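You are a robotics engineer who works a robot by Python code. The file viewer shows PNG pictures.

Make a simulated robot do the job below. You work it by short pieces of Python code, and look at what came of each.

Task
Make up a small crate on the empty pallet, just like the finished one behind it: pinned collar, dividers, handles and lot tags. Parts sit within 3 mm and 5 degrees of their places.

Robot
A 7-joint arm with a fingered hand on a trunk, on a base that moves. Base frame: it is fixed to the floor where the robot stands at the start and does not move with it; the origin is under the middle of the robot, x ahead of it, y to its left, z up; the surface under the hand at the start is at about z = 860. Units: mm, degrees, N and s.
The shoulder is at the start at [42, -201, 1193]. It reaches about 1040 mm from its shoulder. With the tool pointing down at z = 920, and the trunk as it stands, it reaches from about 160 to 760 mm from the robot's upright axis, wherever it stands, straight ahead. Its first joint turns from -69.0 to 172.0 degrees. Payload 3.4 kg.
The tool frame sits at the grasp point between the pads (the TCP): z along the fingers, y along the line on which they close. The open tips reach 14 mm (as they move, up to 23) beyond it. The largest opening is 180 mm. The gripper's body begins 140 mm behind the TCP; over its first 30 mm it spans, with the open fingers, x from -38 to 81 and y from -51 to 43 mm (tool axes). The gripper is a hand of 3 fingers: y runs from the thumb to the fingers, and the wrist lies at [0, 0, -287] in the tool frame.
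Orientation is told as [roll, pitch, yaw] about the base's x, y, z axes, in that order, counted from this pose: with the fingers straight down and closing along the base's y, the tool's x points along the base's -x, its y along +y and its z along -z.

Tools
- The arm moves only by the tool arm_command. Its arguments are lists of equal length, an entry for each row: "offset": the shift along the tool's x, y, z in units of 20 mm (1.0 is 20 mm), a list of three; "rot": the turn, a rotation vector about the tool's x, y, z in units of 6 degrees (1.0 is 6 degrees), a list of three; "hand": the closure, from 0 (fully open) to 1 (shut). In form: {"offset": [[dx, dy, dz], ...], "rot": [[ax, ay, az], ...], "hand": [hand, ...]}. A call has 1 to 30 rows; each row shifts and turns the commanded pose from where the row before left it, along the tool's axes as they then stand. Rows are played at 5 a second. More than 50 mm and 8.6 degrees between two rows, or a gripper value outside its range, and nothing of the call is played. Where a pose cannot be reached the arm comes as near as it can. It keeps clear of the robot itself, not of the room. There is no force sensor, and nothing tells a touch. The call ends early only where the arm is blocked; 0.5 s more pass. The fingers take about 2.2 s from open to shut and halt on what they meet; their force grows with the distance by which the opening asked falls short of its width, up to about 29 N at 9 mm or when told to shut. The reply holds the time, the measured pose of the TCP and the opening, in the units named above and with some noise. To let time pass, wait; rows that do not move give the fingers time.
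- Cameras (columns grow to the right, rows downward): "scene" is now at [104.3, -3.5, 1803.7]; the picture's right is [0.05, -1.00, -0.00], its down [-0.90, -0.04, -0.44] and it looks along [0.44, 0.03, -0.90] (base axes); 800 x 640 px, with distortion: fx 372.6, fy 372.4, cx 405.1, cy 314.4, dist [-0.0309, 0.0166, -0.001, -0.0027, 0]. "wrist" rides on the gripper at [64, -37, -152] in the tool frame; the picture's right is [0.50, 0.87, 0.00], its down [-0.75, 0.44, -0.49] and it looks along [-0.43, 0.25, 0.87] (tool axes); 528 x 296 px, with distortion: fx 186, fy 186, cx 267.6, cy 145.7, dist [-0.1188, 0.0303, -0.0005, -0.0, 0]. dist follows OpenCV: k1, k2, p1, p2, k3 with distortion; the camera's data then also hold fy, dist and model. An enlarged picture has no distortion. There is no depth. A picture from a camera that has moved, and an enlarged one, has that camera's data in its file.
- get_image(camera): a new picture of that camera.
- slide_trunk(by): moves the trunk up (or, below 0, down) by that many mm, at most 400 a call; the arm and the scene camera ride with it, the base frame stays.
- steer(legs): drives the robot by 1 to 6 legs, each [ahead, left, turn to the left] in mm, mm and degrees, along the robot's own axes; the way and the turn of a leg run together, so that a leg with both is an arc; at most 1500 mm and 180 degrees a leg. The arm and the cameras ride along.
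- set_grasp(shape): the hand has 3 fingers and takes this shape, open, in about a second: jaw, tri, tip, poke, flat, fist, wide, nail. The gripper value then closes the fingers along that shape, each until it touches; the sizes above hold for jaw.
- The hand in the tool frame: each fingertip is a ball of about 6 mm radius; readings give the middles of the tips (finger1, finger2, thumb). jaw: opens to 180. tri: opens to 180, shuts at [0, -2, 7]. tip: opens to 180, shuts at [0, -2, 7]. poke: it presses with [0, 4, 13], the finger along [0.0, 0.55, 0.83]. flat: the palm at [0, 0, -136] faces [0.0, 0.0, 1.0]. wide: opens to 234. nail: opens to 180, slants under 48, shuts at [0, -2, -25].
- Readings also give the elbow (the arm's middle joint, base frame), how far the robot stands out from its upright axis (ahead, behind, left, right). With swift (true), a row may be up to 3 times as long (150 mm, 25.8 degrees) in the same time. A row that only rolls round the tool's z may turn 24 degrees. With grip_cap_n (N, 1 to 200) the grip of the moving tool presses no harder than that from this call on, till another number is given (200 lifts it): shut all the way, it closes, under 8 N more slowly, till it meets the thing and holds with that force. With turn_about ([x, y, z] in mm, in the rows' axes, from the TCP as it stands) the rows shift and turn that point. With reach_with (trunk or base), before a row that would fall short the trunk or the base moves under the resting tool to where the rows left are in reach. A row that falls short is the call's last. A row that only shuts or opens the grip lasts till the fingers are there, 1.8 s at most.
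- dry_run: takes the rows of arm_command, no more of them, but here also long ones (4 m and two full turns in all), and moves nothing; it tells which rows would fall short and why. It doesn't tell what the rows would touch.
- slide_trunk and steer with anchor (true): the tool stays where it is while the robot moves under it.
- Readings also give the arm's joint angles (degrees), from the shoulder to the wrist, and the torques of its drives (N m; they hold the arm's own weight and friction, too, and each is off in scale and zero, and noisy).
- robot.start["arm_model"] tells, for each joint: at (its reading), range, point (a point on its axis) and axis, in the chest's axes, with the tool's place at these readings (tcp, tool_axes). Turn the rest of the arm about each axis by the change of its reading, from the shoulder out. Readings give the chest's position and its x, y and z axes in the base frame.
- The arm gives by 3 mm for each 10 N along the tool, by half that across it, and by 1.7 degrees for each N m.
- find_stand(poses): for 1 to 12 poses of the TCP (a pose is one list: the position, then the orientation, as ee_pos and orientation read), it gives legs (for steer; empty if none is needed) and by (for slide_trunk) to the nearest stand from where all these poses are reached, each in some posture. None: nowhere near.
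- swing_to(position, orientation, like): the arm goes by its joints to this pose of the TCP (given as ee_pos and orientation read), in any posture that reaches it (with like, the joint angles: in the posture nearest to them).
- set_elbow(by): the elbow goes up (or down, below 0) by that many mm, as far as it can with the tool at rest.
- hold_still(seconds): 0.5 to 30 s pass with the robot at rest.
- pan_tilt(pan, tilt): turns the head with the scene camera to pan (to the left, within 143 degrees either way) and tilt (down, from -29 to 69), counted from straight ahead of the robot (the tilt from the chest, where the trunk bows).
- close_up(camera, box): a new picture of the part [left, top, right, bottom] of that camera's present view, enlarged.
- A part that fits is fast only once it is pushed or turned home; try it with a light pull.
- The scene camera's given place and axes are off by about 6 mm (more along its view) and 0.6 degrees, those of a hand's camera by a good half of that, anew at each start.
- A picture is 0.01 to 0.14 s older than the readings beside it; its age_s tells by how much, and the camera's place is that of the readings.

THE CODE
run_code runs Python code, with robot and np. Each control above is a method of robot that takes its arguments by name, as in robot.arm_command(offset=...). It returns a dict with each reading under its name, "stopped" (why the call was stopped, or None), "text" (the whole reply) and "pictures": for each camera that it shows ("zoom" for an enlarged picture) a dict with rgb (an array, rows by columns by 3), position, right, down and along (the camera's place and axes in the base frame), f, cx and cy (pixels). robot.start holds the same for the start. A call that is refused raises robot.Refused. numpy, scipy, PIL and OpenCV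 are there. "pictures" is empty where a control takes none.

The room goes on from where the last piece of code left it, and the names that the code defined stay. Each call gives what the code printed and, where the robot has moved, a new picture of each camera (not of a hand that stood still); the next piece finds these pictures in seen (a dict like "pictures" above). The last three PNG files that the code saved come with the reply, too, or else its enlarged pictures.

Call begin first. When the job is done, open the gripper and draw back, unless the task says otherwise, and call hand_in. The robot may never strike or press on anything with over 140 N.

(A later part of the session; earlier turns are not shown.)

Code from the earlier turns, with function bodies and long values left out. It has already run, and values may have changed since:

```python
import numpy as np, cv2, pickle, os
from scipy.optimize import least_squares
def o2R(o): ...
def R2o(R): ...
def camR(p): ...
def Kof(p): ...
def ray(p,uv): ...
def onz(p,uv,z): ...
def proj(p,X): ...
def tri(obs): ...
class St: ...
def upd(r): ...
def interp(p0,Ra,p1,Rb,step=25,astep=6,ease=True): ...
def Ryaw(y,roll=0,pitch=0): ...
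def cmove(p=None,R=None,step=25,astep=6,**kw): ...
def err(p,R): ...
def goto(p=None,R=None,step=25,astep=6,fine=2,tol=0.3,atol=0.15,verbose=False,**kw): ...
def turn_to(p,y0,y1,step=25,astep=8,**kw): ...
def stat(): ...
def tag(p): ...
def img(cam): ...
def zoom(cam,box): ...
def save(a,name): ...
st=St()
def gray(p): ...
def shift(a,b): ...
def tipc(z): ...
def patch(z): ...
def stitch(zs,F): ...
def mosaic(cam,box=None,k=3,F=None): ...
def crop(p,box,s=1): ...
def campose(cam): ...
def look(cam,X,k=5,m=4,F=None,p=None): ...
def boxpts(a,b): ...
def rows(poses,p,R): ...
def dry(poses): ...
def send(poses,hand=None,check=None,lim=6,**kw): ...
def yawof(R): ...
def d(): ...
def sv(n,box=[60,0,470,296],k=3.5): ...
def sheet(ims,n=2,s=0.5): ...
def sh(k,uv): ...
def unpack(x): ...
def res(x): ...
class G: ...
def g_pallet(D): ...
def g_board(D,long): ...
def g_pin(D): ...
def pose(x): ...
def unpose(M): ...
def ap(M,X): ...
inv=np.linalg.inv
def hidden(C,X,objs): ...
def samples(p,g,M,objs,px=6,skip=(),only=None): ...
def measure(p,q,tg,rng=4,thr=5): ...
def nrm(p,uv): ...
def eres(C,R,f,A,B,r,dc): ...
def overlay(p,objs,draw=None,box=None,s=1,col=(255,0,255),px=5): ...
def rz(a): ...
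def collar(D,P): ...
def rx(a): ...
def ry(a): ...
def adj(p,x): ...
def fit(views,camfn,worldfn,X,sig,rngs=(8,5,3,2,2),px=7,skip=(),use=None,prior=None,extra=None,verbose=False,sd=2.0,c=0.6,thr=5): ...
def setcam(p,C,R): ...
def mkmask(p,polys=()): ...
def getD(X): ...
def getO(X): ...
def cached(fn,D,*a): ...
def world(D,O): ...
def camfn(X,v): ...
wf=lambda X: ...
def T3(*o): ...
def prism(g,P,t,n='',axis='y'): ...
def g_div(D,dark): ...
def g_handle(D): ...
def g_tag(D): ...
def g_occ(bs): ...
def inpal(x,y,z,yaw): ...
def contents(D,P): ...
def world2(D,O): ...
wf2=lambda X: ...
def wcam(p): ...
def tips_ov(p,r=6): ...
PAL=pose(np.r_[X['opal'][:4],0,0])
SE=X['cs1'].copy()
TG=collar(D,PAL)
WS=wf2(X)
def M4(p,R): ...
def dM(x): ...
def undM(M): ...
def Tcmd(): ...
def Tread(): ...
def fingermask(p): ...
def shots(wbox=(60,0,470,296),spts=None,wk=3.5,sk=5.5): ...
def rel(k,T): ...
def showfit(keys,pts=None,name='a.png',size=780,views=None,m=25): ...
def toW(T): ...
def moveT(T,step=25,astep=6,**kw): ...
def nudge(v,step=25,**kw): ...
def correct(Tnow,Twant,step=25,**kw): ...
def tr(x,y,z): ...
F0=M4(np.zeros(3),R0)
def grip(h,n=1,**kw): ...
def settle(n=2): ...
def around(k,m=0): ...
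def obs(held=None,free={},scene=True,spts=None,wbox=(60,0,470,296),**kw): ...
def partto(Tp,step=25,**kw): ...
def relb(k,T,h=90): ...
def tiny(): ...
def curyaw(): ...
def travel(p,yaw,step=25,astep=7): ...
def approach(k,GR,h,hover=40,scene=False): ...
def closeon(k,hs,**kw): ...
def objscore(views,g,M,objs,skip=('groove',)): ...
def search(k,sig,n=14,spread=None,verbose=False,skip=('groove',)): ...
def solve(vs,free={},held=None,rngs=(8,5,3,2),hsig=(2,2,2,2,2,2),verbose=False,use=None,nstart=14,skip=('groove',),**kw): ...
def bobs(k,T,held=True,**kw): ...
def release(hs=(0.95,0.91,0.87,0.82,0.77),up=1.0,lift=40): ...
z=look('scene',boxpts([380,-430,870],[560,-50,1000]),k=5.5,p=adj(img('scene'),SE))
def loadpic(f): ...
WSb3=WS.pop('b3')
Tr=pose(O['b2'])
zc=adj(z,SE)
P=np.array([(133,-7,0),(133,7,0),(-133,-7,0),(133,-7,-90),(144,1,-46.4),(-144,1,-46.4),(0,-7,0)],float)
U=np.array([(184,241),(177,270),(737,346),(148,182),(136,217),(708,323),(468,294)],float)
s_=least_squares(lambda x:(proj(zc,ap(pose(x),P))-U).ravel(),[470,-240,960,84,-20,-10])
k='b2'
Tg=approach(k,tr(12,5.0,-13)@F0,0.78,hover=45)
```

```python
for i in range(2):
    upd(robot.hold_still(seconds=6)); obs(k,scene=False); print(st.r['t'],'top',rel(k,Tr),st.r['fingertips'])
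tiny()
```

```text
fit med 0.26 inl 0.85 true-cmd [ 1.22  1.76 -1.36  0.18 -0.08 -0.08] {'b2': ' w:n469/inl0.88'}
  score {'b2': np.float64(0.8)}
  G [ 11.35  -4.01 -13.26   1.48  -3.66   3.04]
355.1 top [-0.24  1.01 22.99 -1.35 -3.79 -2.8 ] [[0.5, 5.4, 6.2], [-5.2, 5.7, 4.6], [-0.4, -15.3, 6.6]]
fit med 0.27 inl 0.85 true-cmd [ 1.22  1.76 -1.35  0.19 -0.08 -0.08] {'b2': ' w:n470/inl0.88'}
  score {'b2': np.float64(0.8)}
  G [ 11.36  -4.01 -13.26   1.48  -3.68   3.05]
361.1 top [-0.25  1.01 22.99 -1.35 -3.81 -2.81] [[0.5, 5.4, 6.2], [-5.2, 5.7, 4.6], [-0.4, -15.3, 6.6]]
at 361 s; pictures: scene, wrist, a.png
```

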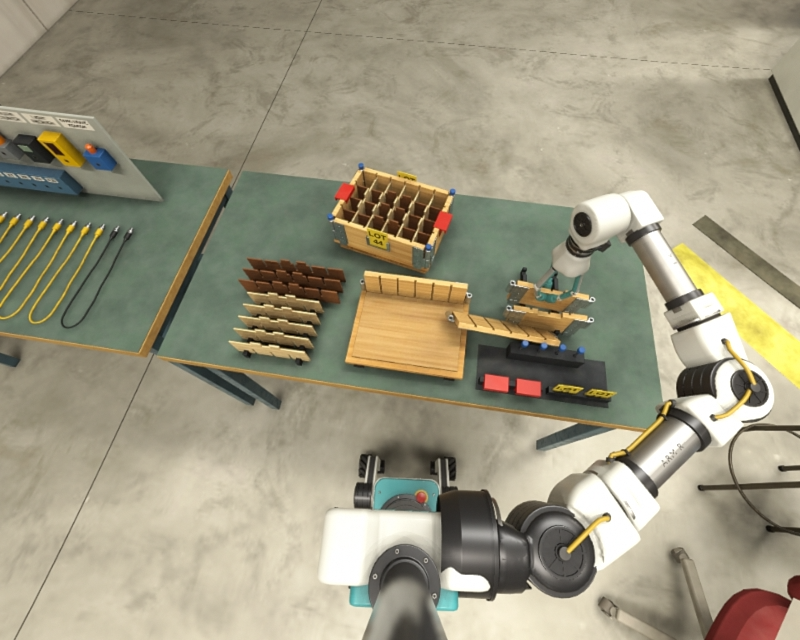

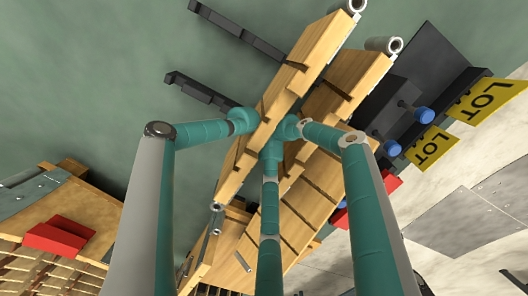

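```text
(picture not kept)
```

```python
def place_steps(k,T,offs,steps=3,scene=False,tol=None):
    for o in offs:
        correct(WS[k][1],T@pose(o),step=steps,astep=1.5); settle(); obs(k,scene=scene); print('  -> top',rel(k,T),'bot',relb(k,T))
        assert st.sc[k]>0.55,'poor fit'
place_steps(k,Tr,[[0,0,24],[0,0,17]])
B=WS['b3'][1]
for i in range(1,5):
    Pp=WS['pin%d'%i][1]; print('pin',i,ap(inv(B)@Pp,[[0,0,0],[0,0,-10],[0,0,-16],[0,0,-45]]).round(1).tolist())
print(ap(inv(PAL)@B,[[133,7,0],[-133,7,0],[133,-7,-90],[-133,-7,-90],[129,9,-100],[-129,9,-100],[-144,1,-86],[144,1,-86]]))
print(ap(inv(WS['b1'][1])@B,[[x,-7,-90] for x in(40,0,-40,-133)]+[[x,9,-100] for x in(-105,-129)]))
tiny()
```

```text
fit med 0.25 inl 0.85 true-cmd [ 0.32  0.25 -1.4   0.03 -0.11 -0.29] {'b2': ' w:n472/inl0.88'}
  score {'b2': np.float64(0.8)}
  G [ 11.48  -3.99 -13.16   1.52  -4.08   3.06]
  -> top [-1.65  0.67 24.04 -0.07 -0.25 -0.23] bot [-1.26  0.56 24.04 -0.07 -0.25 -0.23]
fit med 0.23 inl 0.85 true-cmd [-0.06  1.47 -1.07 -0.1  -0.16 -0.02] {'b2': ' w:n469/inl0.89'}
  score {'b2': np.float64(0.8)}
  G [ 11.48  -3.99 -13.17   1.52  -4.12   3.08]
  -> top [ 1.22  0.48 17.37 -0.07  0.09  0.25] bot [ 1.09  0.37 17.37 -0.07  0.09  0.25]
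pin 1 [[-43.5, 11.6, 2.8], [-45.5, 18.2, -4.5], [-46.6, 22.1, -8.8], [-52.3, 41.2, -29.9]]
pin 2 [[-88.6, 8.5, 10.2], [-90.6, 15.0, 2.8], [-91.8, 18.8, -1.6], [-97.5, 37.5, -23.0]]
pin 3 [[-133.3, 1.5, 17.9], [-135.4, 8.1, 10.7], [-136.6, 12.1, 6.3], [-142.5, 31.2, -14.6]]
pin 4 [[-178.2, -3.5, 26.3], [-180.3, 3.0, 19.1], [-181.6, 7.0, 14.7], [-187.7, 26.0, -6.3]]
[[ -13.3  -119.03   89.04]
 [  -2.3  -378.9    33.33]
 [  56.86 -104.03   32.92]
 [  67.86 -363.9   -22.79]
 [  51.7  -104.36   14.34]
 [  62.37 -356.42  -39.69]
 [  59.68 -374.51  -27.43]
 [  47.77  -93.15   32.88]]
[[154.83  16.14 -46.03]
 [115.77  13.98 -54.37]
 [ 76.71  11.82 -62.72]
 [-14.11   6.8  -82.11]
 [ 16.73  13.66 -94.02]
 [ -6.71  12.37 -99.03]]
at 365 s; pictures: scene, wrist, a.png
```

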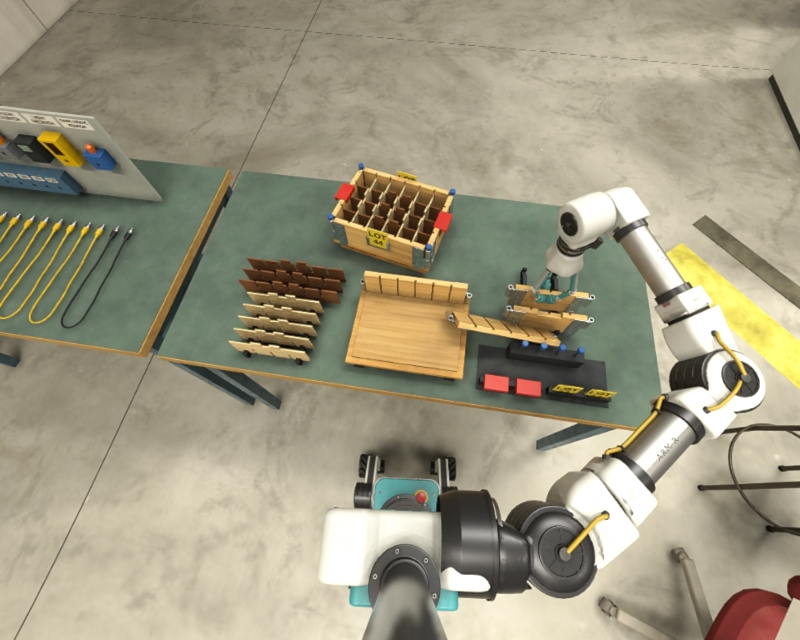

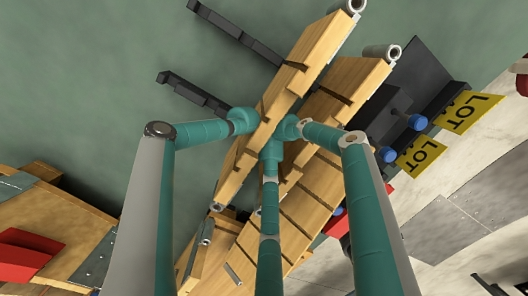

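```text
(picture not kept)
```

```python
place_steps(k,Tr,[[0,0,7]],steps=2)
correct(WS[k][1],Tr@tr(0,0,-1.5),step=2); settle(); obs(k,scene=False); print('  -> top',rel(k,Tr),'bot',relb(k,Tr))
assert rel(k,Tr)[2]<0.8
def release(k,T,hs=(0.95,0.91,0.87,0.83,0.79),lift=30,tol=2.0,scene=False,sig=(1.5,2,1,2,1,1)):
    for h in hs: w,f=grip(h,2)
    settle(); obs(None,{k:list(sig)},scene=scene); r=rel(k,T); print('  opened',w,f.tolist(),'top',r)
    assert st.sc[k]>0.5 and np.abs(r[:3]).max()<tol,'not free'
    nudge([0,0,lift],step=6); settle(); obs(None,{k:list(sig)},scene=scene); r=rel(k,T); print('  lifted top',r)
    assert st.sc[k]>0.5 and np.abs(r[:3]).max()<tol,'moved'
release(k,Tr,tol=2.5)
Tg=B@tr(12,7,-3.5)@F0
T1=B@tr(12,7,60)@F0
mid=np.array([480,-260,1080.])
ps=interp(st.cp,st.cR,mid,Ryaw(80))+interp(mid,Ryaw(80),T1[:3,3],T1[:3,:3])+interp(T1[:3,3],T1[:3,:3],Tg[:3,3],Tg[:3,:3])
print(dry(ps)); print(T1[:3,3],R2o(T1[:3,:3]))
print(robot.find_stand(poses=[list(Tg[:3,3])+list(R2o(Tg[:3,:3])),list(T1[:3,3])+list(R2o(T1[:3,:3]))])['text'])
tiny()
```

```text
fit med 0.23 inl 0.85 true-cmd [ 0.38  1.42 -0.92 -0.09 -0.11 -0.26] {'b2': ' w:n465/inl0.88'}
  score {'b2': np.float64(0.79)}
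  G [ 11.5   -3.98 -13.14   1.52  -4.18   3.1 ]
  -> top [-0.05 -0.4   7.11  0.05 -0.06 -0.26] bot [ 0.05 -0.32  7.11  0.05 -0.06 -0.26]
fit med 0.22 inl 0.84 true-cmd [-0.54  1.4   0.31  0.09 -0.05 -0.02] {'b2': ' w:n469/inl0.87'}
  score {'b2': np.float64(0.79)}
  G [ 11.4   -3.75 -13.4    1.91  -4.02   3.33]
  -> top [-0.04  1.07 -0.05 -0.32 -0.02  0.02] bot [-0.    0.57 -0.05 -0.32 -0.02  0.02]
fit med 0.23 inl 0.84 true-cmd [-0.67  1.17 -0.78  0.05 -0.03 -0.02] {'b2': ' w:n506/inl0.88'}
  score {'b2': np.float64(0.8)}
  opened 39.5 [[21.6, 12.8, 6.9], [-21.9, 12.8, 7.2], [-0.4, -25.4, 7.1]] top [-0.04  0.46 -0.03  0.08 -0.04  0.03]
fit med 0.25 inl 0.86 true-cmd [ 0.06  1.1  -0.26  0.03 -0.04 -0.03] {'b2': ' w:n453/inl0.90'}
  score {'b2': np.float64(0.82)}
  lifted top [-0.03  0.42  0.03  0.09  0.03  0.03]
row 19, 20, 21 (row 19: joint 4 at its end (1 is at the shoulder); short by 4.0 mm and 2.0 degrees; the last pose is in reach with the trunk moved by 50.0 mm; with reach_with the robot looks for a place from which the rows are in reach)
[ 419.   -236.16 1012.91] [-42.1  -12.09  86.16]
legs: [[-75.0, 0.0, 0.0]]
by: 0.0
at 378 s; pictures: scene, wrist, a.png
```

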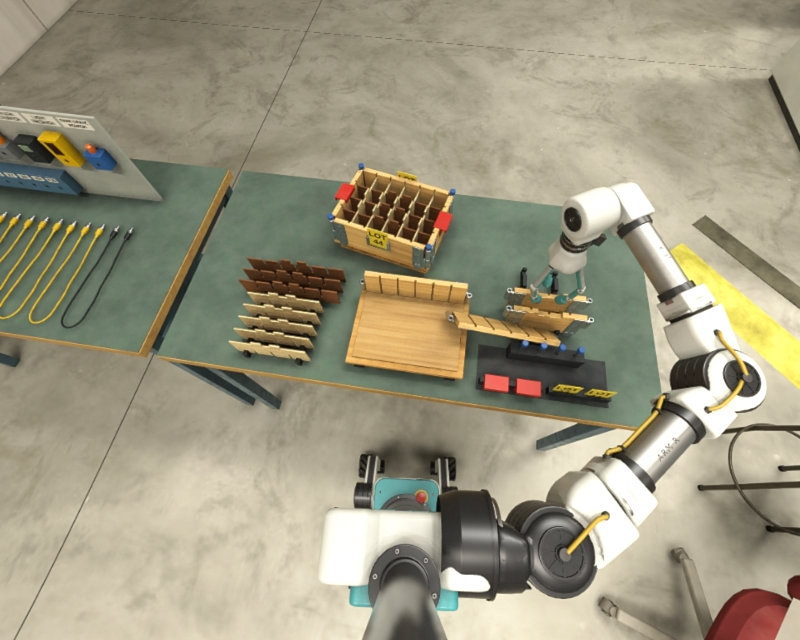

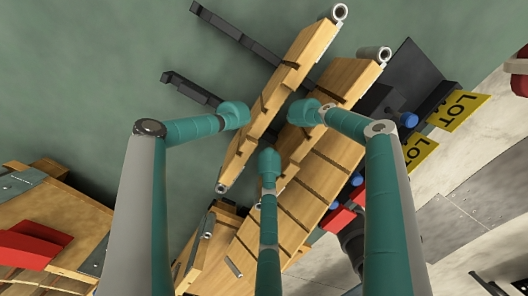

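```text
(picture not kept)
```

```python
nudge([0,0,60]); travel([500,-260,1060],80)
def trunk(by):
    d0=d(); r=upd(robot.slide_trunk(by=by,anchor=True)); print(r['text'][:60].replace('\n',' '),'| dev',d()-d0, r['trunk travel left (down, up)'], r['chest position'])
trunk(150); stat()
T1=B@tr(12,7,45)@F0
ps=interp(st.cp,st.cR,T1[:3,3]+[0,0,20],T1[:3,:3])+interp(T1[:3,3]+[0,0,20],T1[:3,:3],Tg[:3,3],Tg[:3,:3])
print(dry(ps))
moveT(tr(0,0,25)@T1,step=15,astep=4); moveT(T1,step=10); settle(); stat()
k='b3'; obs(None,{k:[1,1,1,1,1,1]}); print(st.Y['ob3'],undM(inv(WS[k][1]@tr(12,7,45)@F0)@st.T)); showfit([k,'pin1'],size=600);
```

```text
t: 385.2 ee_pos: [500.1, -258.6, 1058.2] orientation: [0.1,  | dev [ 0.4   0.   -0.5   0.02  0.1  -0.  ] [-450.0, 92.0] [5.2, -6.9, 1342.5]
pos [ 500.1 -258.6 1058.2] ori [0.1, 0.2, 79.8] meas-cmd [ 0.1  1.4 -1.8] w 39.5 J [89.2, 58.2, -87.5, 99.4, -90.7, 91.8, 51.4] T [23.63, 0.41, 14.87, -0.49, 0.79, -0.14, -0.04]
None
t: 388.1
ee_pos: [432.8, -234.2, 1027.8]
orientation: [-39.5, -11.7, 85.3]
grip_width: 39.5
shape: jaw
fingertips: [[21.6, 12.8, 6.9], [-21.9, 12.8, 7.2], [-0.4, -25.4, 7.1]]
joint angles: [76.9, 82.1, -88.0, 144.1, -136.4, 63.0, 81.7]
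joint torques: [12.23, 3.11, 9.91, 0.69, 0.23, -0.35, -0.03]
elbow: [105.2, -578.0, 1323.0]
out of reach, approached as far as the arm can: row 13 (row 13: joint 4 at its end (1 is at the shoulder); short by 3.0 mm and 1.0 degrees)
joints allow a turn about the tool's z of: [90.0, -250.0]
trunk travel left (down, up): [-450.0, 92.0]
robot x, y, heading: [0.3, -3.0, 0.2]
stands out: [465.0, 256.0, 238.0, 655.0]
chest position: [4.4, -7.8, 1341.5]
chest axes: [[1.0, 0.0001, -0.0062], [-0.0001, 1.0, 0.0054], [0.0062, -0.0054, 1.0]]
head pan, tilt: [2.9, 64.0]
Traceback (most recent call last):
  File "code53", line 9, in <module>
    moveT(tr(0,0,25)@T1,step=15,astep=4); moveT(T1,step=10); settle(); stat()
    ~~~~~^^^^^^^^^^^^^^^^^^^^^^^^^^^^^^^
RuntimeError: stopped or short; cmd reset to measured
at 388 s; pictures: scene, wrist
```

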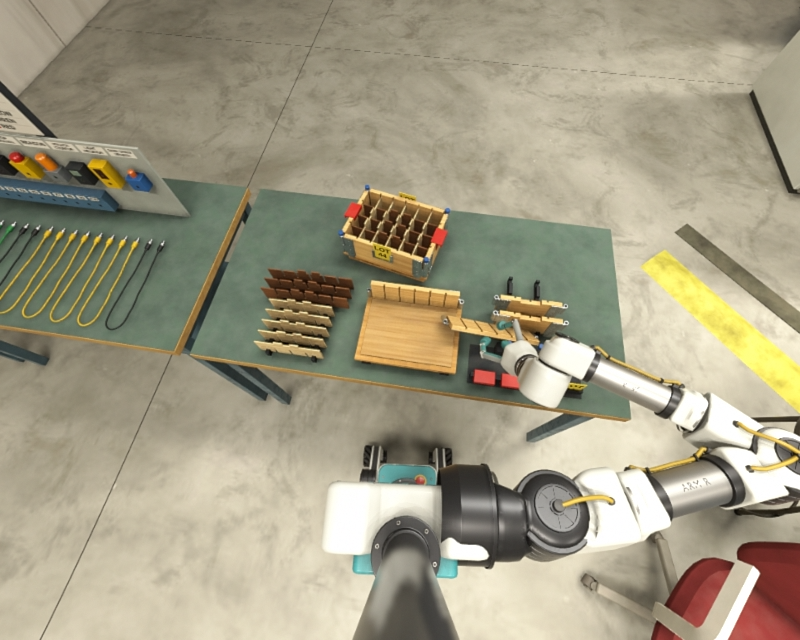

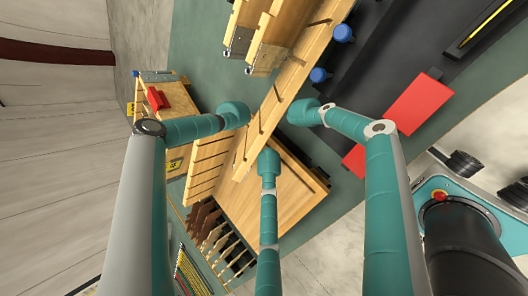

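```python
trunk(70)
moveT(T1,step=10,astep=2); settle(); stat()
k='b3'; obs(None,{k:[1,1,1,1,1,1]}); print(st.Y['ob3'],undM(inv(WS[k][1]@tr(12,7,45)@F0)@st.T)); showfit([k,'pin1'],size=600);
```

```text
t: 389.9 ee_pos: [433.7, -232.2, 1026.5] orientation: [-39.3 | dev [ 0.9   2.   -1.3   0.02  0.2  -0.06] [-520.0, 22.0] [0.9, -8.1, 1415.4]
pos [ 430.  -233.9 1001.4] ori [-41.9, -12.0, 86.3] meas-cmd [ 0.81  0.6  -0.63] w 39.5 J [63.1, 77.3, -94.5, 140.3, -161.6, 57.8, 93.3] T [13.31, 5.74, 9.24, 2.26, 0.19, -0.24, -0.07]
fit med 0.28 inl 0.86 true-cmd [ 0.42  1.29 -0.2  -0.1   0.21  0.13] {'b3': ' w:n367/inl0.94 s:n267/inl0.94'}
  score {'b3': np.float64(0.76)}
[ 0.03  0.29 -0.53 -0.2   0.11  0.02] [-1.13 -0.38 -0.   -0.42 -0.09 -0.12]
at 392 s; pictures: scene, wrist, a.png
```

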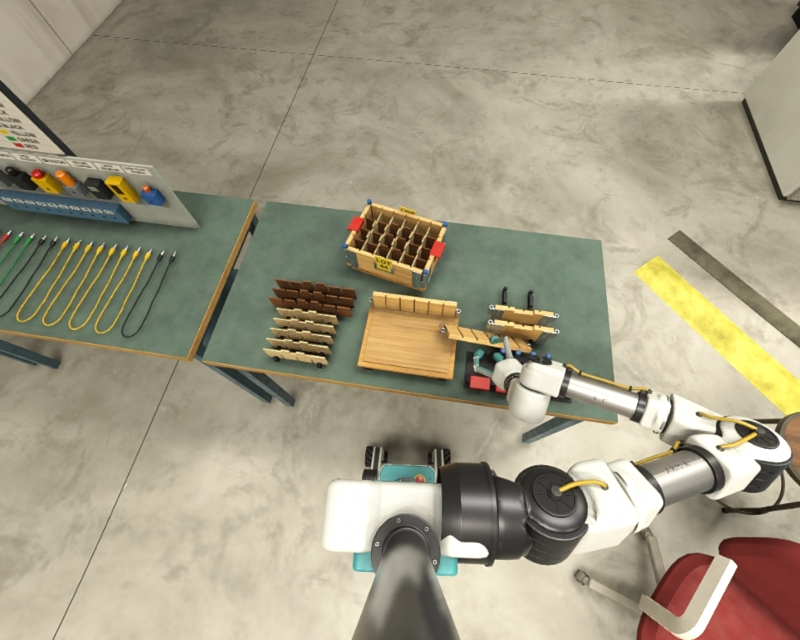

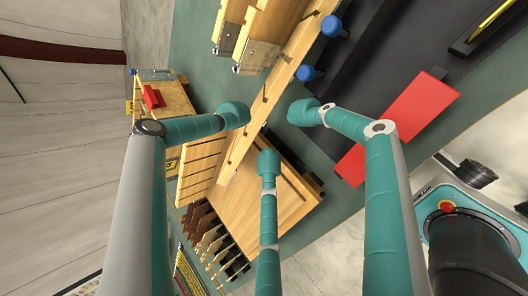

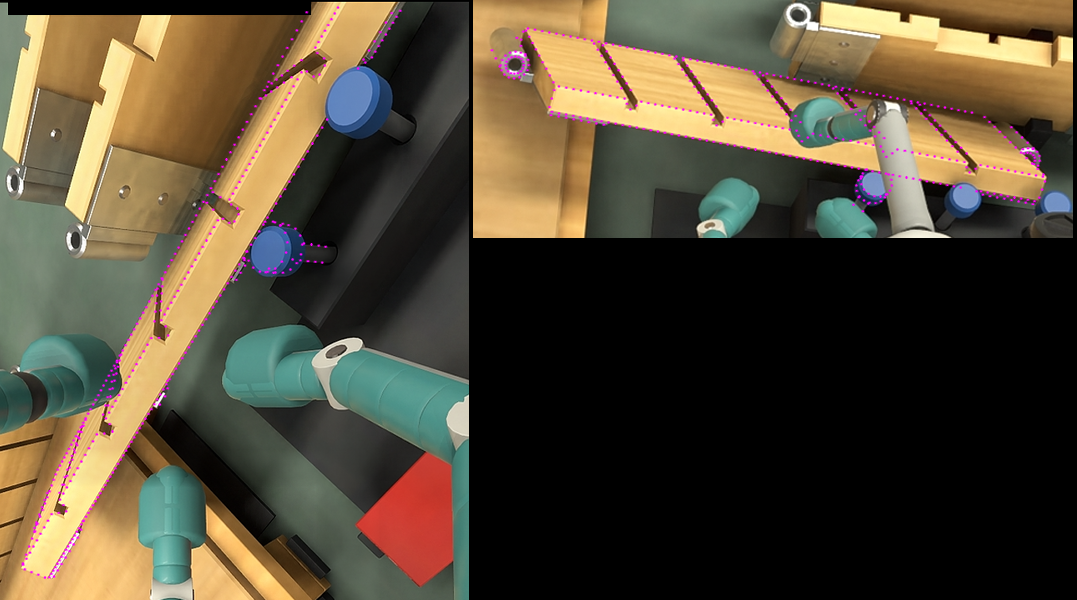

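```python
B=WS['b3'][1]; GRb=tr(11.5,5.5,-4)@F0; Tg=B@GRb
piv=tr(0,-7,-90)
B1=tr(0,0,3)@B@piv@pose([0,0,0,0,12,0])@inv(piv)
B2=tr(-8,0,45)@B1
B3=pose([450,-220,1090,83.74])
seq=[Tg,B1@GRb,B2@GRb,tr(0,0,60)@B2@GRb,B3@GRb]; ps=[]; c=Tcmd()
for T_ in seq: ps+=interp(c[:3,3],c[:3,:3],T_[:3,3],T_[:3,:3],step=15,astep=6,ease=False); c=T_
print(len(ps),dry(ps))
if dry(ps) is None:
    correct(st.T,Tg,step=8); settle(); stat()
    closeon(k,[0.84,0.88,0.92,1.0]); stat()
    obs(None,{k:[2,2,1,2,2,2]}); st.G=inv(st.T)@WS[k][1]; print(st.Y['ob3'],'G',undM(st.G@F0)); showfit([k,'pin1'],size=600);
```

```text
20 None
pos [ 463.2 -230.1  966.4] ori [-42.5, -12.1, 86.5] meas-cmd [-0.1   0.93 -0.57] w 39.5 J [56.8, 72.6, -89.6, 132.8, -163.3, 55.0, 92.3] T [14.82, 6.35, 9.88, 2.73, 0.16, -0.2, -0.01]
closed 21.8 [[3.2, 5.4, 2.9], [-3.9, 5.9, 3.4], [-0.4, -14.6, 5.3]]
pos [ 464.5 -230.9  968. ] ori [-42.3, -12.1, 86.5] meas-cmd [1.2  0.13 1.03] w 21.8 J [56.8, 72.6, -89.6, 132.7, -163.2, 55.0, 92.2] T [13.84, 5.83, 9.2, 2.82, 0.51, -0.34, -0.03]
fit med 0.29 inl 0.85 true-cmd [1.38 0.58 0.07 0.01 0.17 0.4 ] {'b3': ' w:n388/inl0.92 s:n258/inl0.87'}
  score {'b3': np.float64(0.76)}
[-0.91 -0.2   0.57  0.87 -0.33 -0.2 ] G [11.83 -4.66 -5.   -0.84 -0.07  0.33]
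at 402 s; pictures: scene, wrist, a.png
```

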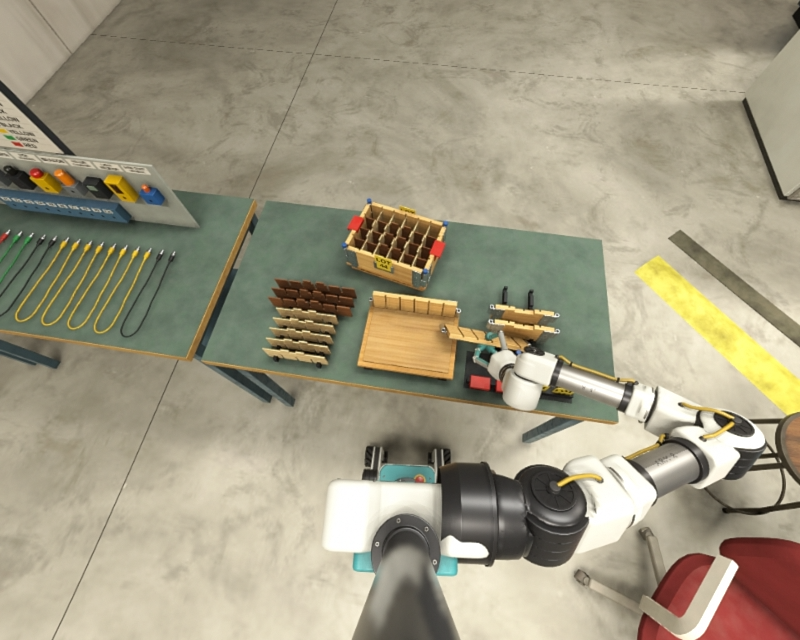

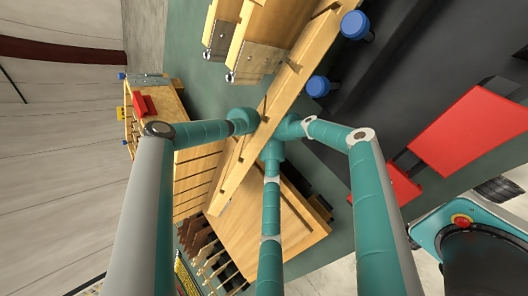

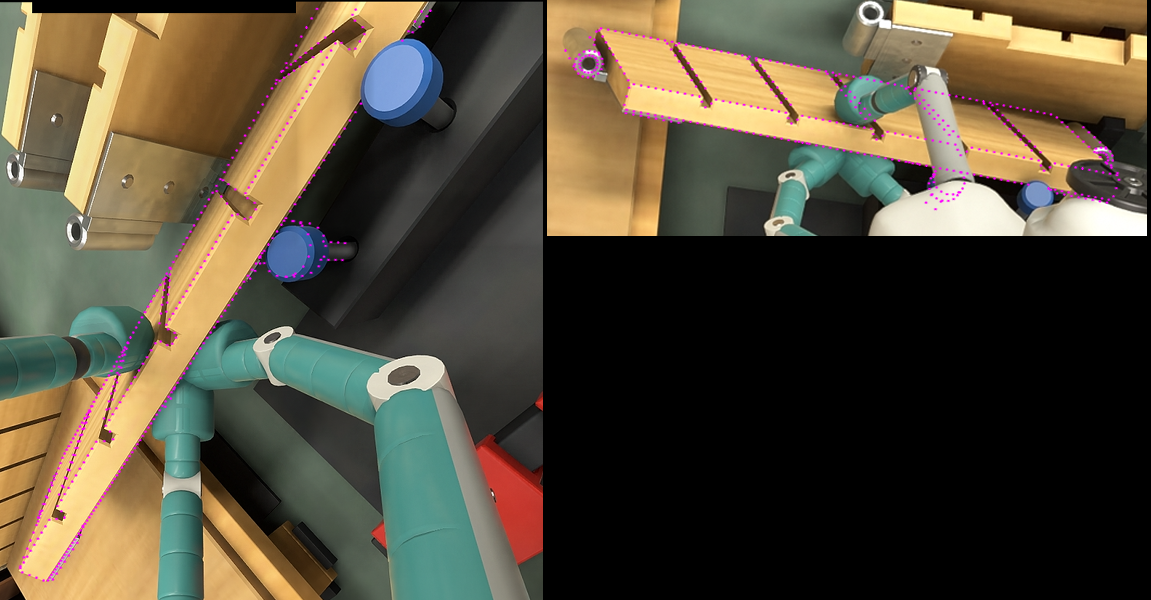

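```python
B=WS[k][1]
Bs=[tr(-0.3*i,0,1.0*i)@B@piv@pose([0,0,0,0,3*i,0])@inv(piv) for i in range(1,5)]
C0=Tcmd(); ps=[]; c=C0
for Bi in Bs:
    T_=Bi@inv(B)@C0; ps+=interp(c[:3,3],c[:3,:3],T_[:3,3],T_[:3,:3],step=2,astep=1.5,ease=False); c=T_
send(ps); settle(); stat()
obs(k,hsig=(2,2,2,4,4,3),nstart=24); print(unpose(WS[k][1]),'wanted',unpose(Bs[-1])); showfit([k,'pin1','pin2'],size=600);
```

```text
pos [ 474.2 -233.9  981.9] ori [-30.6, -11.8, 86.4] meas-cmd [-0.78  0.69 -1.33] w 21.8 J [65.2, 72.5, -88.9, 124.8, -135.1, 52.6, 73.0] T [18.35, 5.88, 13.76, 2.1, 0.32, -0.63, -0.05]
fit med 0.27 inl 0.85 true-cmd [ 0.55  1.44 -1.58 -0.21 -0.12  0.2 ] {'b3': ' w:n415/inl0.91 s:n170/inl0.85'}
  score {'b3': np.float64(0.69)}
  G [11.97 -3.99 -4.89 -1.16 -0.54  1.36]
[ 475.64 -246.17  985.29   78.17  -28.46  -14.85] wanted [ 477.01 -246.98  987.06   79.28  -28.69  -14.14]
at 406 s; pictures: scene, wrist, a.png
```

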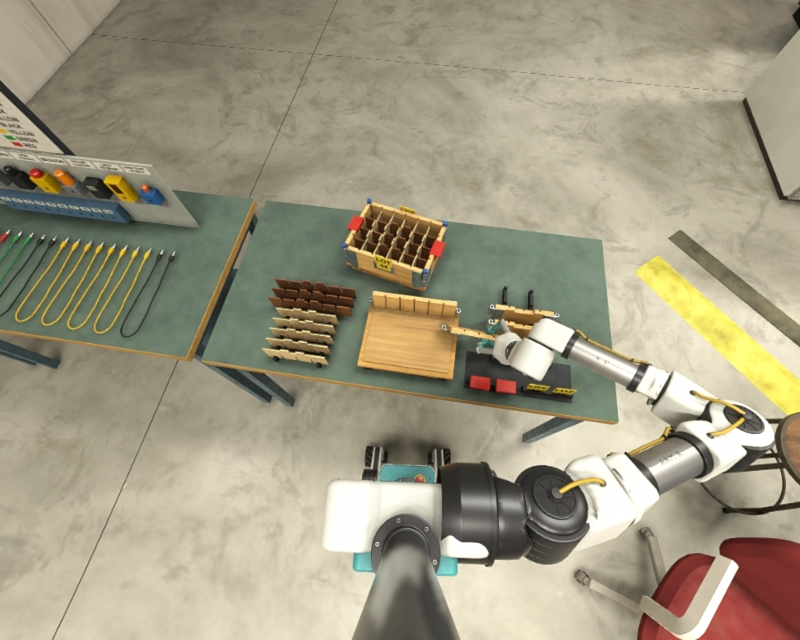

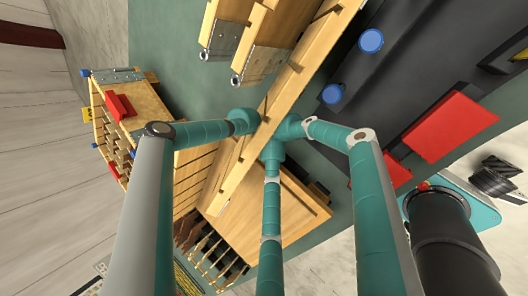

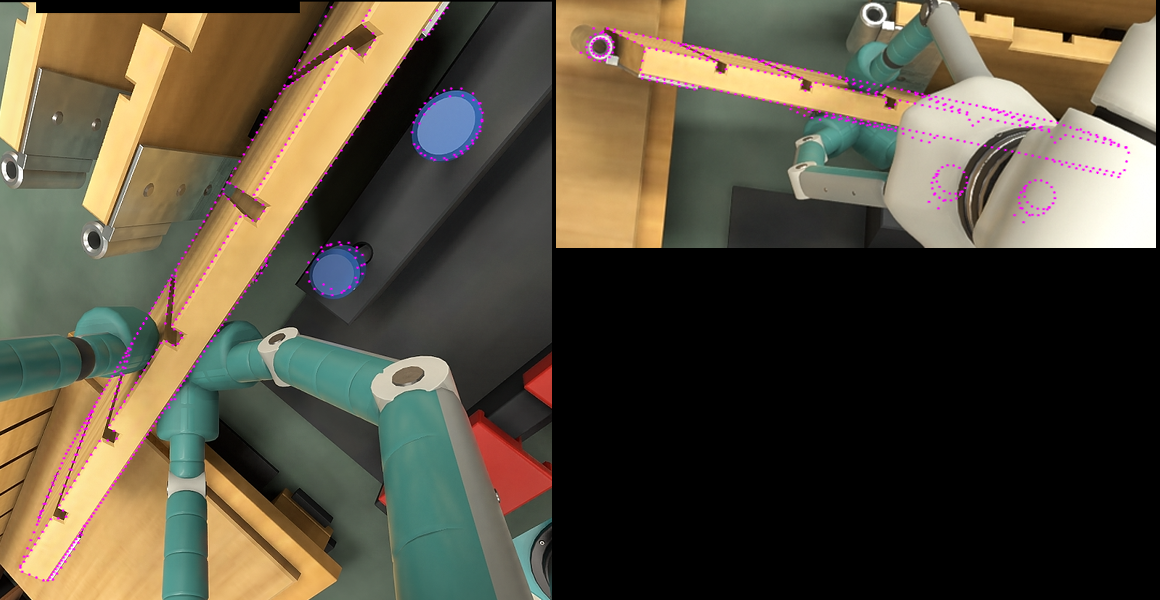

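```python
def epts(g,ds=3):
    out=[]
    for (a,b),r in zip(g.E,g.r):
        n=max(2,int(np.linalg.norm(b-a)/ds)+1); P=a+(b-a)*np.linspace(0,1,n)[:,None]
        if r: out+= [P+abs(r)*np.array([np.cos(t),np.sin(t),0]) for t in np.arange(8)*np.pi/4]
        else: out.append(P)
    return np.concatenate(out)
def sdist(P,g,M):
    x=ap(inv(M),P); c=g.B.mean(1); h=(g.B[:,1]-g.B[:,0])/2
    q=np.abs(x[:,None]-c[None])-h[None]
    return (np.linalg.norm(np.maximum(q,0),axis=2)+np.minimum(q.max(2),0)).min()
def clear(k,M,others):
    g=WS[k][0]; P=ap(M,epts(g)); o={}
    for j in others:
        o[j]=round(float(min(sdist(P,*WS[j]),sdist(ap(WS[j][1],epts(WS[j][0])),g,M) if len(WS[j][0].E) else 99)),1)
    return o
B=WS[k][1]
Ba=tr(-7,1,18)@B@piv@pose([0,0,0,0,10,0])@inv(piv)
Bb=pose([490,-246,1050,82,-5,-8]); Bc=pose([480,-240,1092,83.74])
c=B
for Bi in [Ba,Bb,Bc]:
    for p_,R_ in interp(c[:3,3],c[:3,:3],Bi[:3,3],Bi[:3,:3],step=15,astep=6,ease=False): print(clear(k,M4(p_,R_),['b1','pin1','pin2','pin3','pal','b4']))
    c=Bi
correct(WS[k][1],Ba,step=3,astep=1.5); correct(Ba,Bb,step=6,astep=2); correct(Bb,Bc,step=8,astep=2); settle(); stat()
obs(k,hsig=(2,2,2,4,4,3),nstart=24); print(unpose(WS[k][1])); showfit([k],size=600);
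```

```text
{'b1': 8.4, 'pin1': 18.7, 'pin2': 19.4, 'pin3': 13.1, 'pal': 16.1, 'b4': 43.6}
{'b1': 12.1, 'pin1': 24.5, 'pin2': 24.7, 'pin3': 20.3, 'pal': 26.4, 'b4': 47.3}
{'b1': 18.6, 'pin1': 27.6, 'pin2': 26.7, 'pin3': 23.9, 'pal': 34.4, 'b4': 49.7}
{'b1': 23.8, 'pin1': 28.9, 'pin2': 26.8, 'pin3': 25.0, 'pal': 43.0, 'b4': 52.4}
{'b1': 28.9, 'pin1': 26.5, 'pin2': 24.3, 'pin3': 23.3, 'pal': 52.2, 'b4': 55.2}
{'b1': 35.5, 'pin1': 24.5, 'pin2': 21.1, 'pin3': 19.9, 'pal': 60.9, 'b4': 62.1}
{'b1': 46.0, 'pin1': 32.6, 'pin2': 24.2, 'pin3': 22.3, 'pal': 69.9, 'b4': 69.1}
{'b1': 60.0, 'pin1': 46.1, 'pin2': 39.2, 'pin3': 37.5, 'pal': 79.2, 'b4': 76.7}
pos [ 477.9 -228.6 1087.2] ori [-1.0, 0.8, 84.9] meas-cmd [ 0.34  0.33 -1.56] w 21.9 J [82.3, 56.5, -84.8, 104.8, -95.9, 90.0, 53.3] T [25.57, 1.24, 15.57, 0.09, 1.03, -0.1, -0.05]
fit med 0.20 inl 0.89 true-cmd [ 0.43  1.08 -1.53 -0.25  0.12 -0.01] {'b3': ' w:n410/inl0.96 s:n336/inl0.83'}
  score {'b3': np.float64(0.79)}
  G [12.49 -3.96 -4.23 -0.07 -3.38  0.59]
[ 480.73 -240.59 1091.69   84.21   -0.9    -2.65]
at 414 s; pictures: scene, wrist, a.png
```

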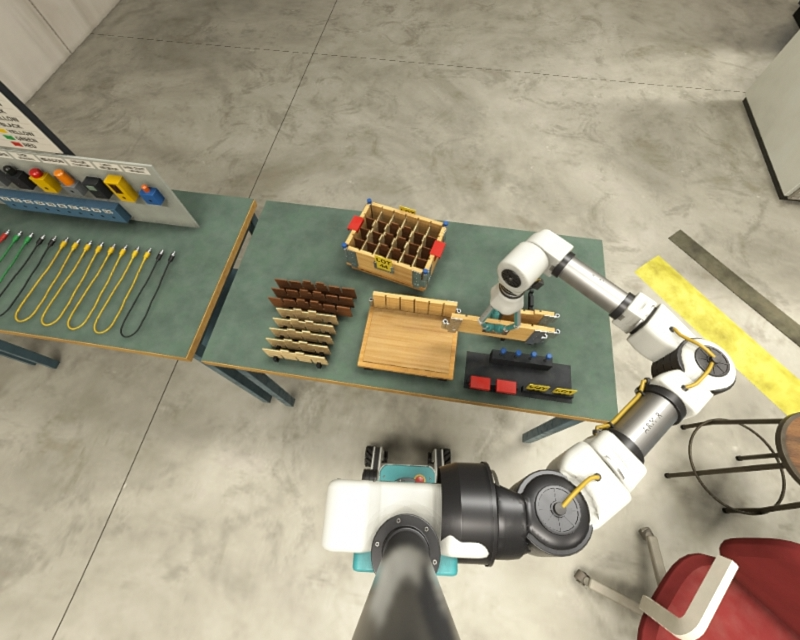

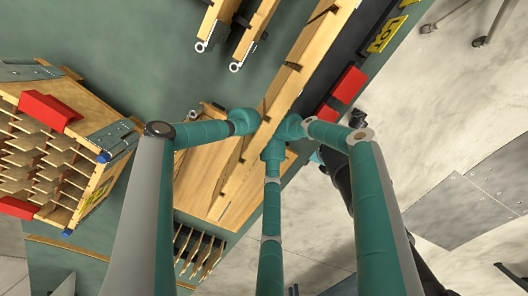

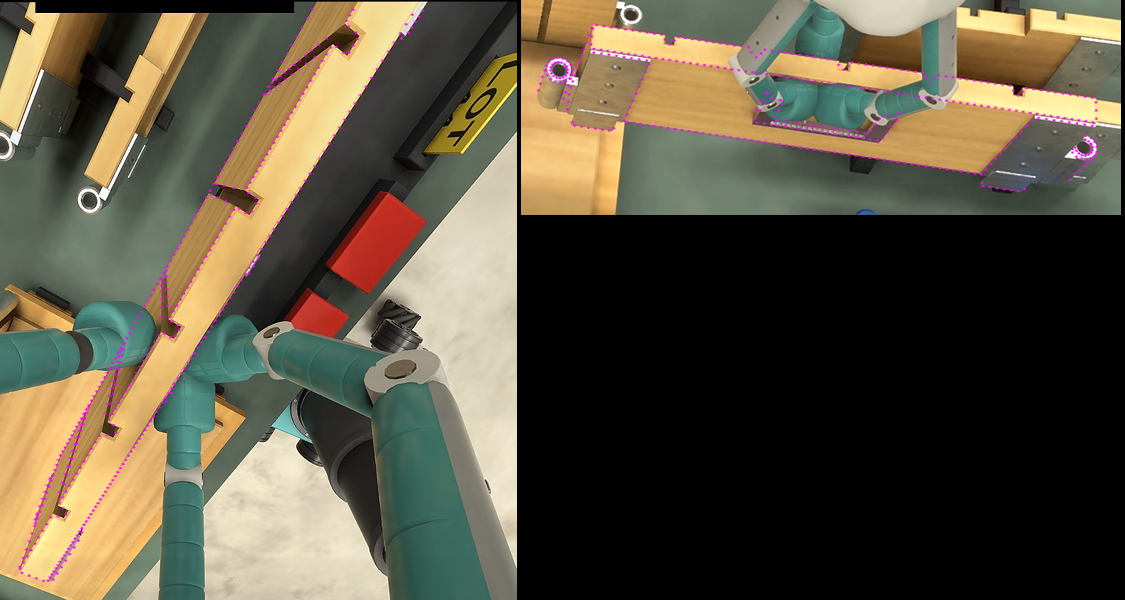

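```python
T=TG['N']
partto(pose([400,-60,1070,83.74]),step=15,astep=1.5); partto(T@tr(0,2.5,50),step=12); partto(T@tr(0,2.5,28),step=8); settle(); stat(); bobs(k,T,hsig=(2,2,2,3,3,3)); assert st.sc[k]>0.55
place_steps(k,T,[[0,2,14],[0,1.8,3.5]],steps=3,scene=True); showfit([k,'pal'],size=600);
```

```text
pos [ 387.1   30.3 1017.2] ori [-0.1, 3.6, 84.8] meas-cmd [ 0.82  0.86 -1.52] w 21.9 J [76.3, 20.4, -90.9, 104.0, -104.2, 91.3, 89.1] T [28.0, -0.4, 15.1, 1.33, 1.07, 0.05, -0.05]
fit med 0.25 inl 0.85 true-cmd [ 0.63  1.04 -2.02 -0.23 -0.05  0.5 ] {'b3': ' w:n408/inl0.94 s:n300/inl0.73'}
  score {'b3': np.float64(0.71)}
  G [12.66 -3.91 -3.74  0.08 -4.88  0.55]
  top [ 0.95  1.93 25.56 -0.21 -1.27  0.54] bot [ 2.96  1.62 25.58 -0.21 -1.27  0.54]
fit med 0.24 inl 0.87 true-cmd [-0.24  1.38 -2.16 -0.4  -0.18 -0.02] {'b3': ' w:n404/inl0.93 s:n292/inl0.75'}
  score {'b3': np.float64(0.7)}
  G [12.71 -3.9  -3.63  0.1  -5.09  0.54]
  -> top [ 0.22  3.04 13.81 -0.19 -0.06 -0.5 ] bot [ 0.31  2.75 13.81 -0.19 -0.06 -0.5 ]
fit med 0.23 inl 0.87 true-cmd [ 0.22  1.13 -2.98 -0.22 -0.32  0.01] {'b3': ' w:n410/inl0.95 s:n289/inl0.73'}
  score {'b3': np.float64(0.73)}
  G [12.72 -3.91 -3.65  0.13 -5.23  0.53]
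  -> top [-0.22  1.29  2.67 -0.14 -0.34  0.04] bot [ 0.31  1.07  2.68 -0.14 -0.34  0.04]
at 427 s; pictures: scene, wrist, a.png
```

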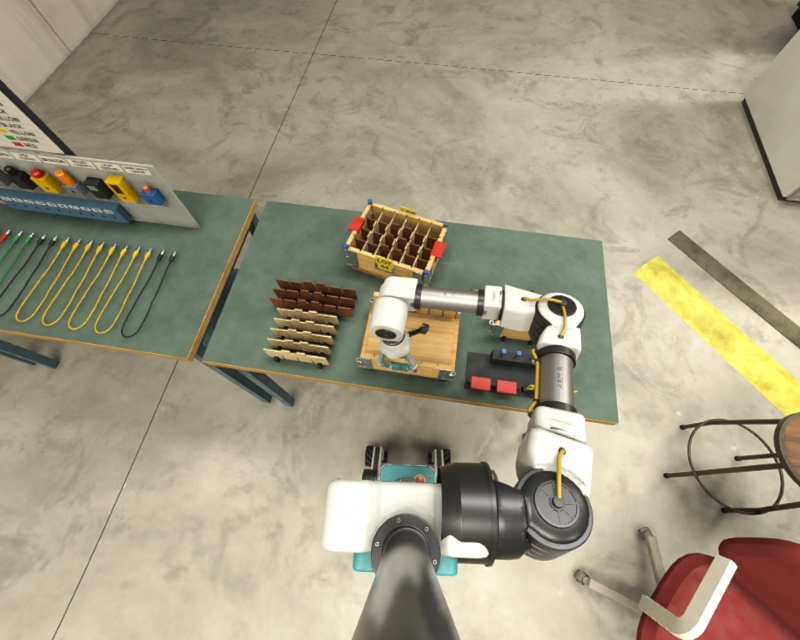

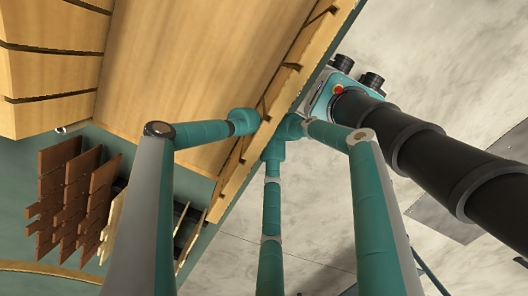

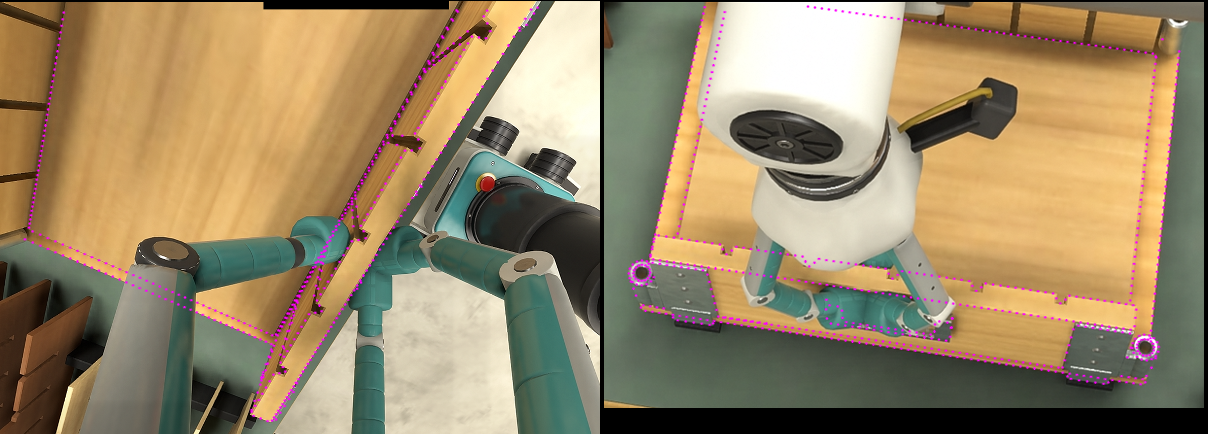

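```python
place_steps(k,T,[[0.1,0,1.5]],steps=1,scene=True)
place_steps(k,T,[[0.1,0,-2]],steps=1,scene=True); tiny()
```

```text
fit med 0.23 inl 0.88 true-cmd [ 0.03  1.59 -2.04 -0.33  0.1   0.02] {'b3': ' w:n412/inl0.94 s:n296/inl0.73'}
  score {'b3': np.float64(0.72)}
  G [12.77 -3.89 -3.51  0.15 -5.48  0.51]
  -> top [ 0.5   0.21  2.32  0.38 -0.1   0.03] bot [ 0.65  0.81  2.32  0.38 -0.1   0.03]
fit med 0.23 inl 0.89 true-cmd [-0.41  1.63 -0.31 -0.03 -0.06  0.08] {'b3': ' w:n328/inl0.93 s:n286/inl0.84'}
  score {'b3': np.float64(0.73)}
  G [12.67 -3.77 -3.82  0.61 -5.2   0.59]
  -> top [ 0.21  0.59 -0.03 -0.59 -0.04 -0.  ] bot [ 0.27 -0.33 -0.03 -0.59 -0.04 -0.  ]
at 430 s; pictures: scene, wrist, a.png
```

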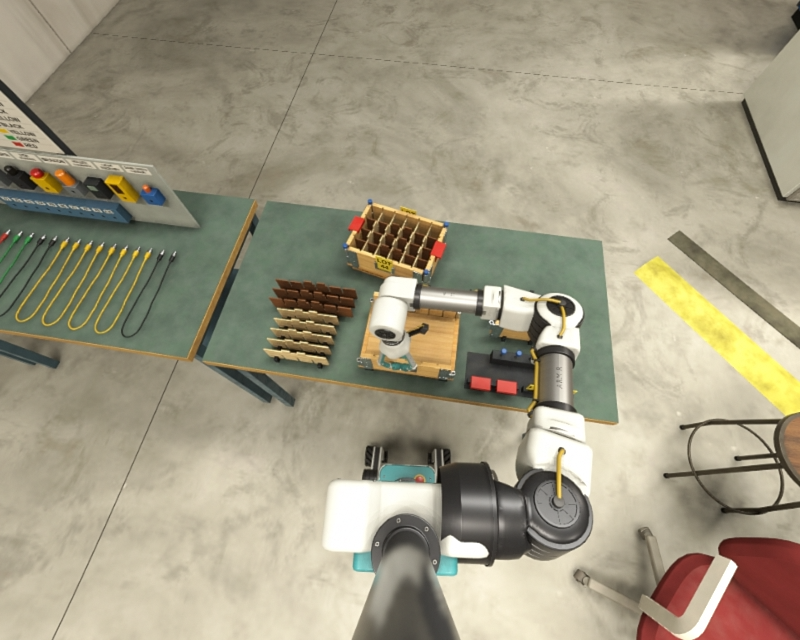

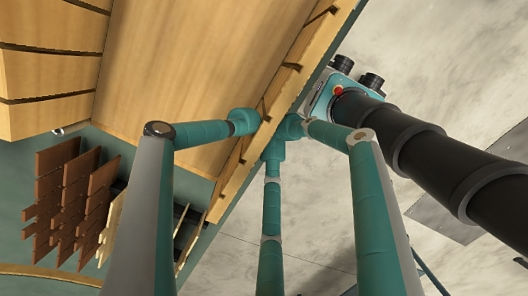

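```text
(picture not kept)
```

```python
nudge([0,0,0.8]); release(k,T,scene=True); print(relb(k,T)); showfit([k,'b4'],size=600);
```

```text
fit med 0.22 inl 0.88 true-cmd [-0.15  1.54 -1.79 -0.1  -0.05  0.05] {'b3': ' w:n362/inl0.95 s:n297/inl0.84'}
  score {'b3': np.float64(0.76)}
  opened 37.2 [[20.6, 12.6, 6.7], [-21.0, 13.1, 6.5], [0.2, -25.4, 7.0]] top [ 0.27 -0.35 -0.12  0.02 -0.02 -0.01]
fit med 0.22 inl 0.88 true-cmd [-0.49  1.15 -2.48 -0.13 -0.05  0.05] {'b3': ' w:n436/inl0.97 s:n316/inl0.84'}
  score {'b3': np.float64(0.76)}
  lifted top [ 0.24 -0.36  0.11  0.27  0.02 -0.  ]
[ 0.2   0.06  0.11  0.27  0.02 -0.  ]
at 438 s; pictures: scene, wrist, a.png
```

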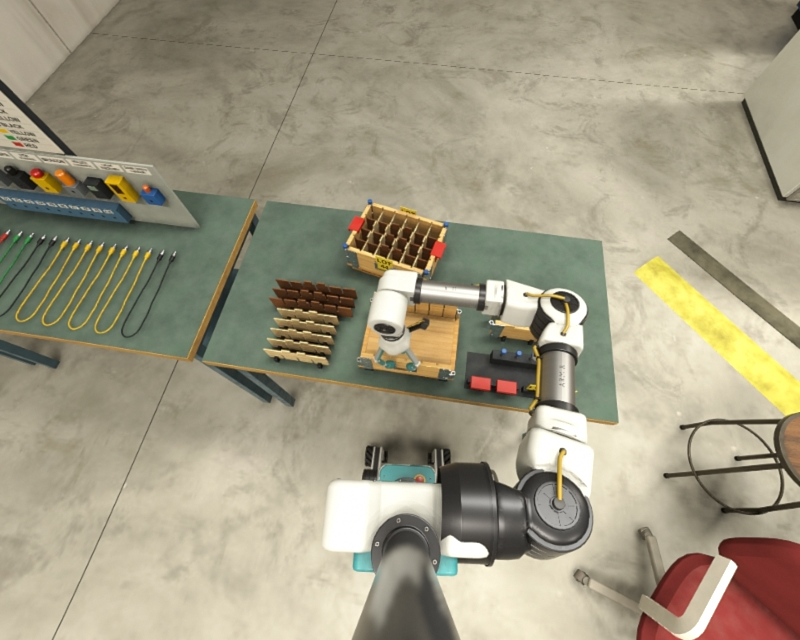

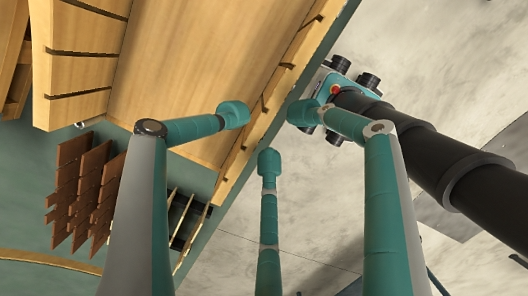

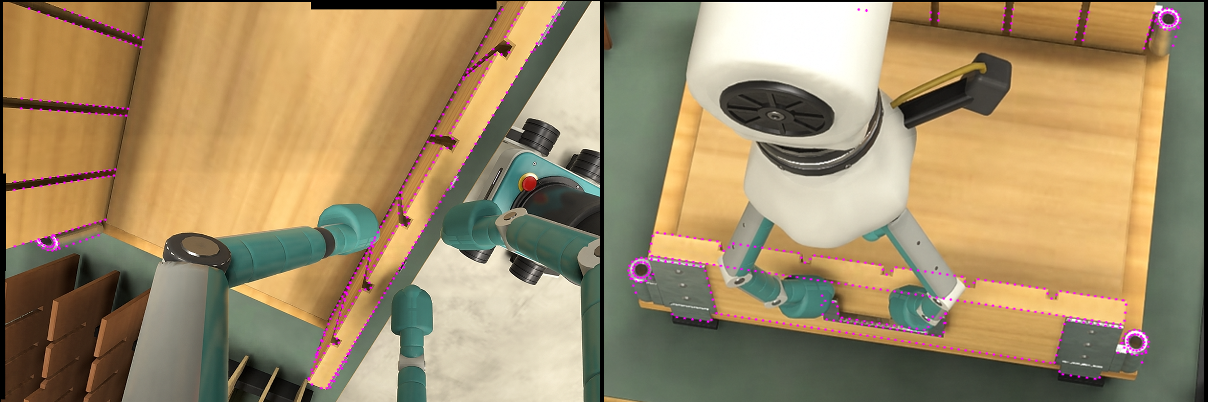

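```python
nudge([0,0,35]); travel([480,-200,1060],83.74); trunk(-130); stat()
GRs=tr(11,5.5,-13.5)@F0
def yawpath(p0,y0,p1,y1,n=10): return [(np.array(p0)+(np.array(p1)-np.array(p0))*t,Ryaw(y0+(y1-y0)*t)) for t in np.arange(1,n+1)/n]
TL=TG['L']@GRs
print(dry(yawpath(st.cp,83.74,[500,100,1110],-6.26)+yawpath([500,100,1110],-6.26,TL[:3,3],-10)))
k='b2'; travel([575,-345,1040],83.74)
Tg=approach(k,GRs,0.78,hover=45); assert st.sc[k]>0.6
correct(st.T,Tg,step=10); settle()
closeon(k,[0.84,0.88,0.92,1.0])
st.G=pose([11,-4.5,-14,1,0,-2])@F0
nudge([0,0,30],step=4); settle()
obs(k,hsig=(2,2,2,3,3,3),nstart=24); showfit([k],size=500);
```

```text
t: 445.3 ee_pos: [480.4, -199.6, 1059.8] orientation: [-0.2, | dev [-0.7 -1.   1.5 -0.   0.  -0.4] [-390.0, 152.0] [9.0, -4.9, 1282.5]
pos [ 480.4 -199.6 1059.8] ori [-0.2, 0.0, 83.9] meas-cmd [ 0.4  0.4 -0.2] w 38.1 J [91.0, 52.5, -80.1, 103.8, -88.1, 99.7, 57.6] T [24.52, -0.34, 13.6, -0.63, 0.8, -0.19, -0.07]
None
fit med 0.26 inl 0.89 true-cmd [ 1.8   1.86 -2.63 -0.06 -0.18  0.03] {'b2': ' w:n438/inl0.94'}
  score {'b2': np.float64(0.86)}
  part moved [-0.1   0.03 -0.07  0.02 -0.01 -0.01]
closed 20.9 [[4.1, 3.7, 4.5], [-4.2, 3.7, 3.5], [0.6, -16.3, 5.9]]
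fit med 0.27 inl 0.88 true-cmd [ 1.42  1.86  1.06 -0.11 -0.36  0.06] {'b2': ' w:n458/inl0.91 s:n256/inl0.84'}
  score {'b2': np.float64(0.75)}
  G [ 12.56  -4.5  -11.69   0.66  -4.9   -0.07]
at 463 s; pictures: scene, wrist, a.png
```

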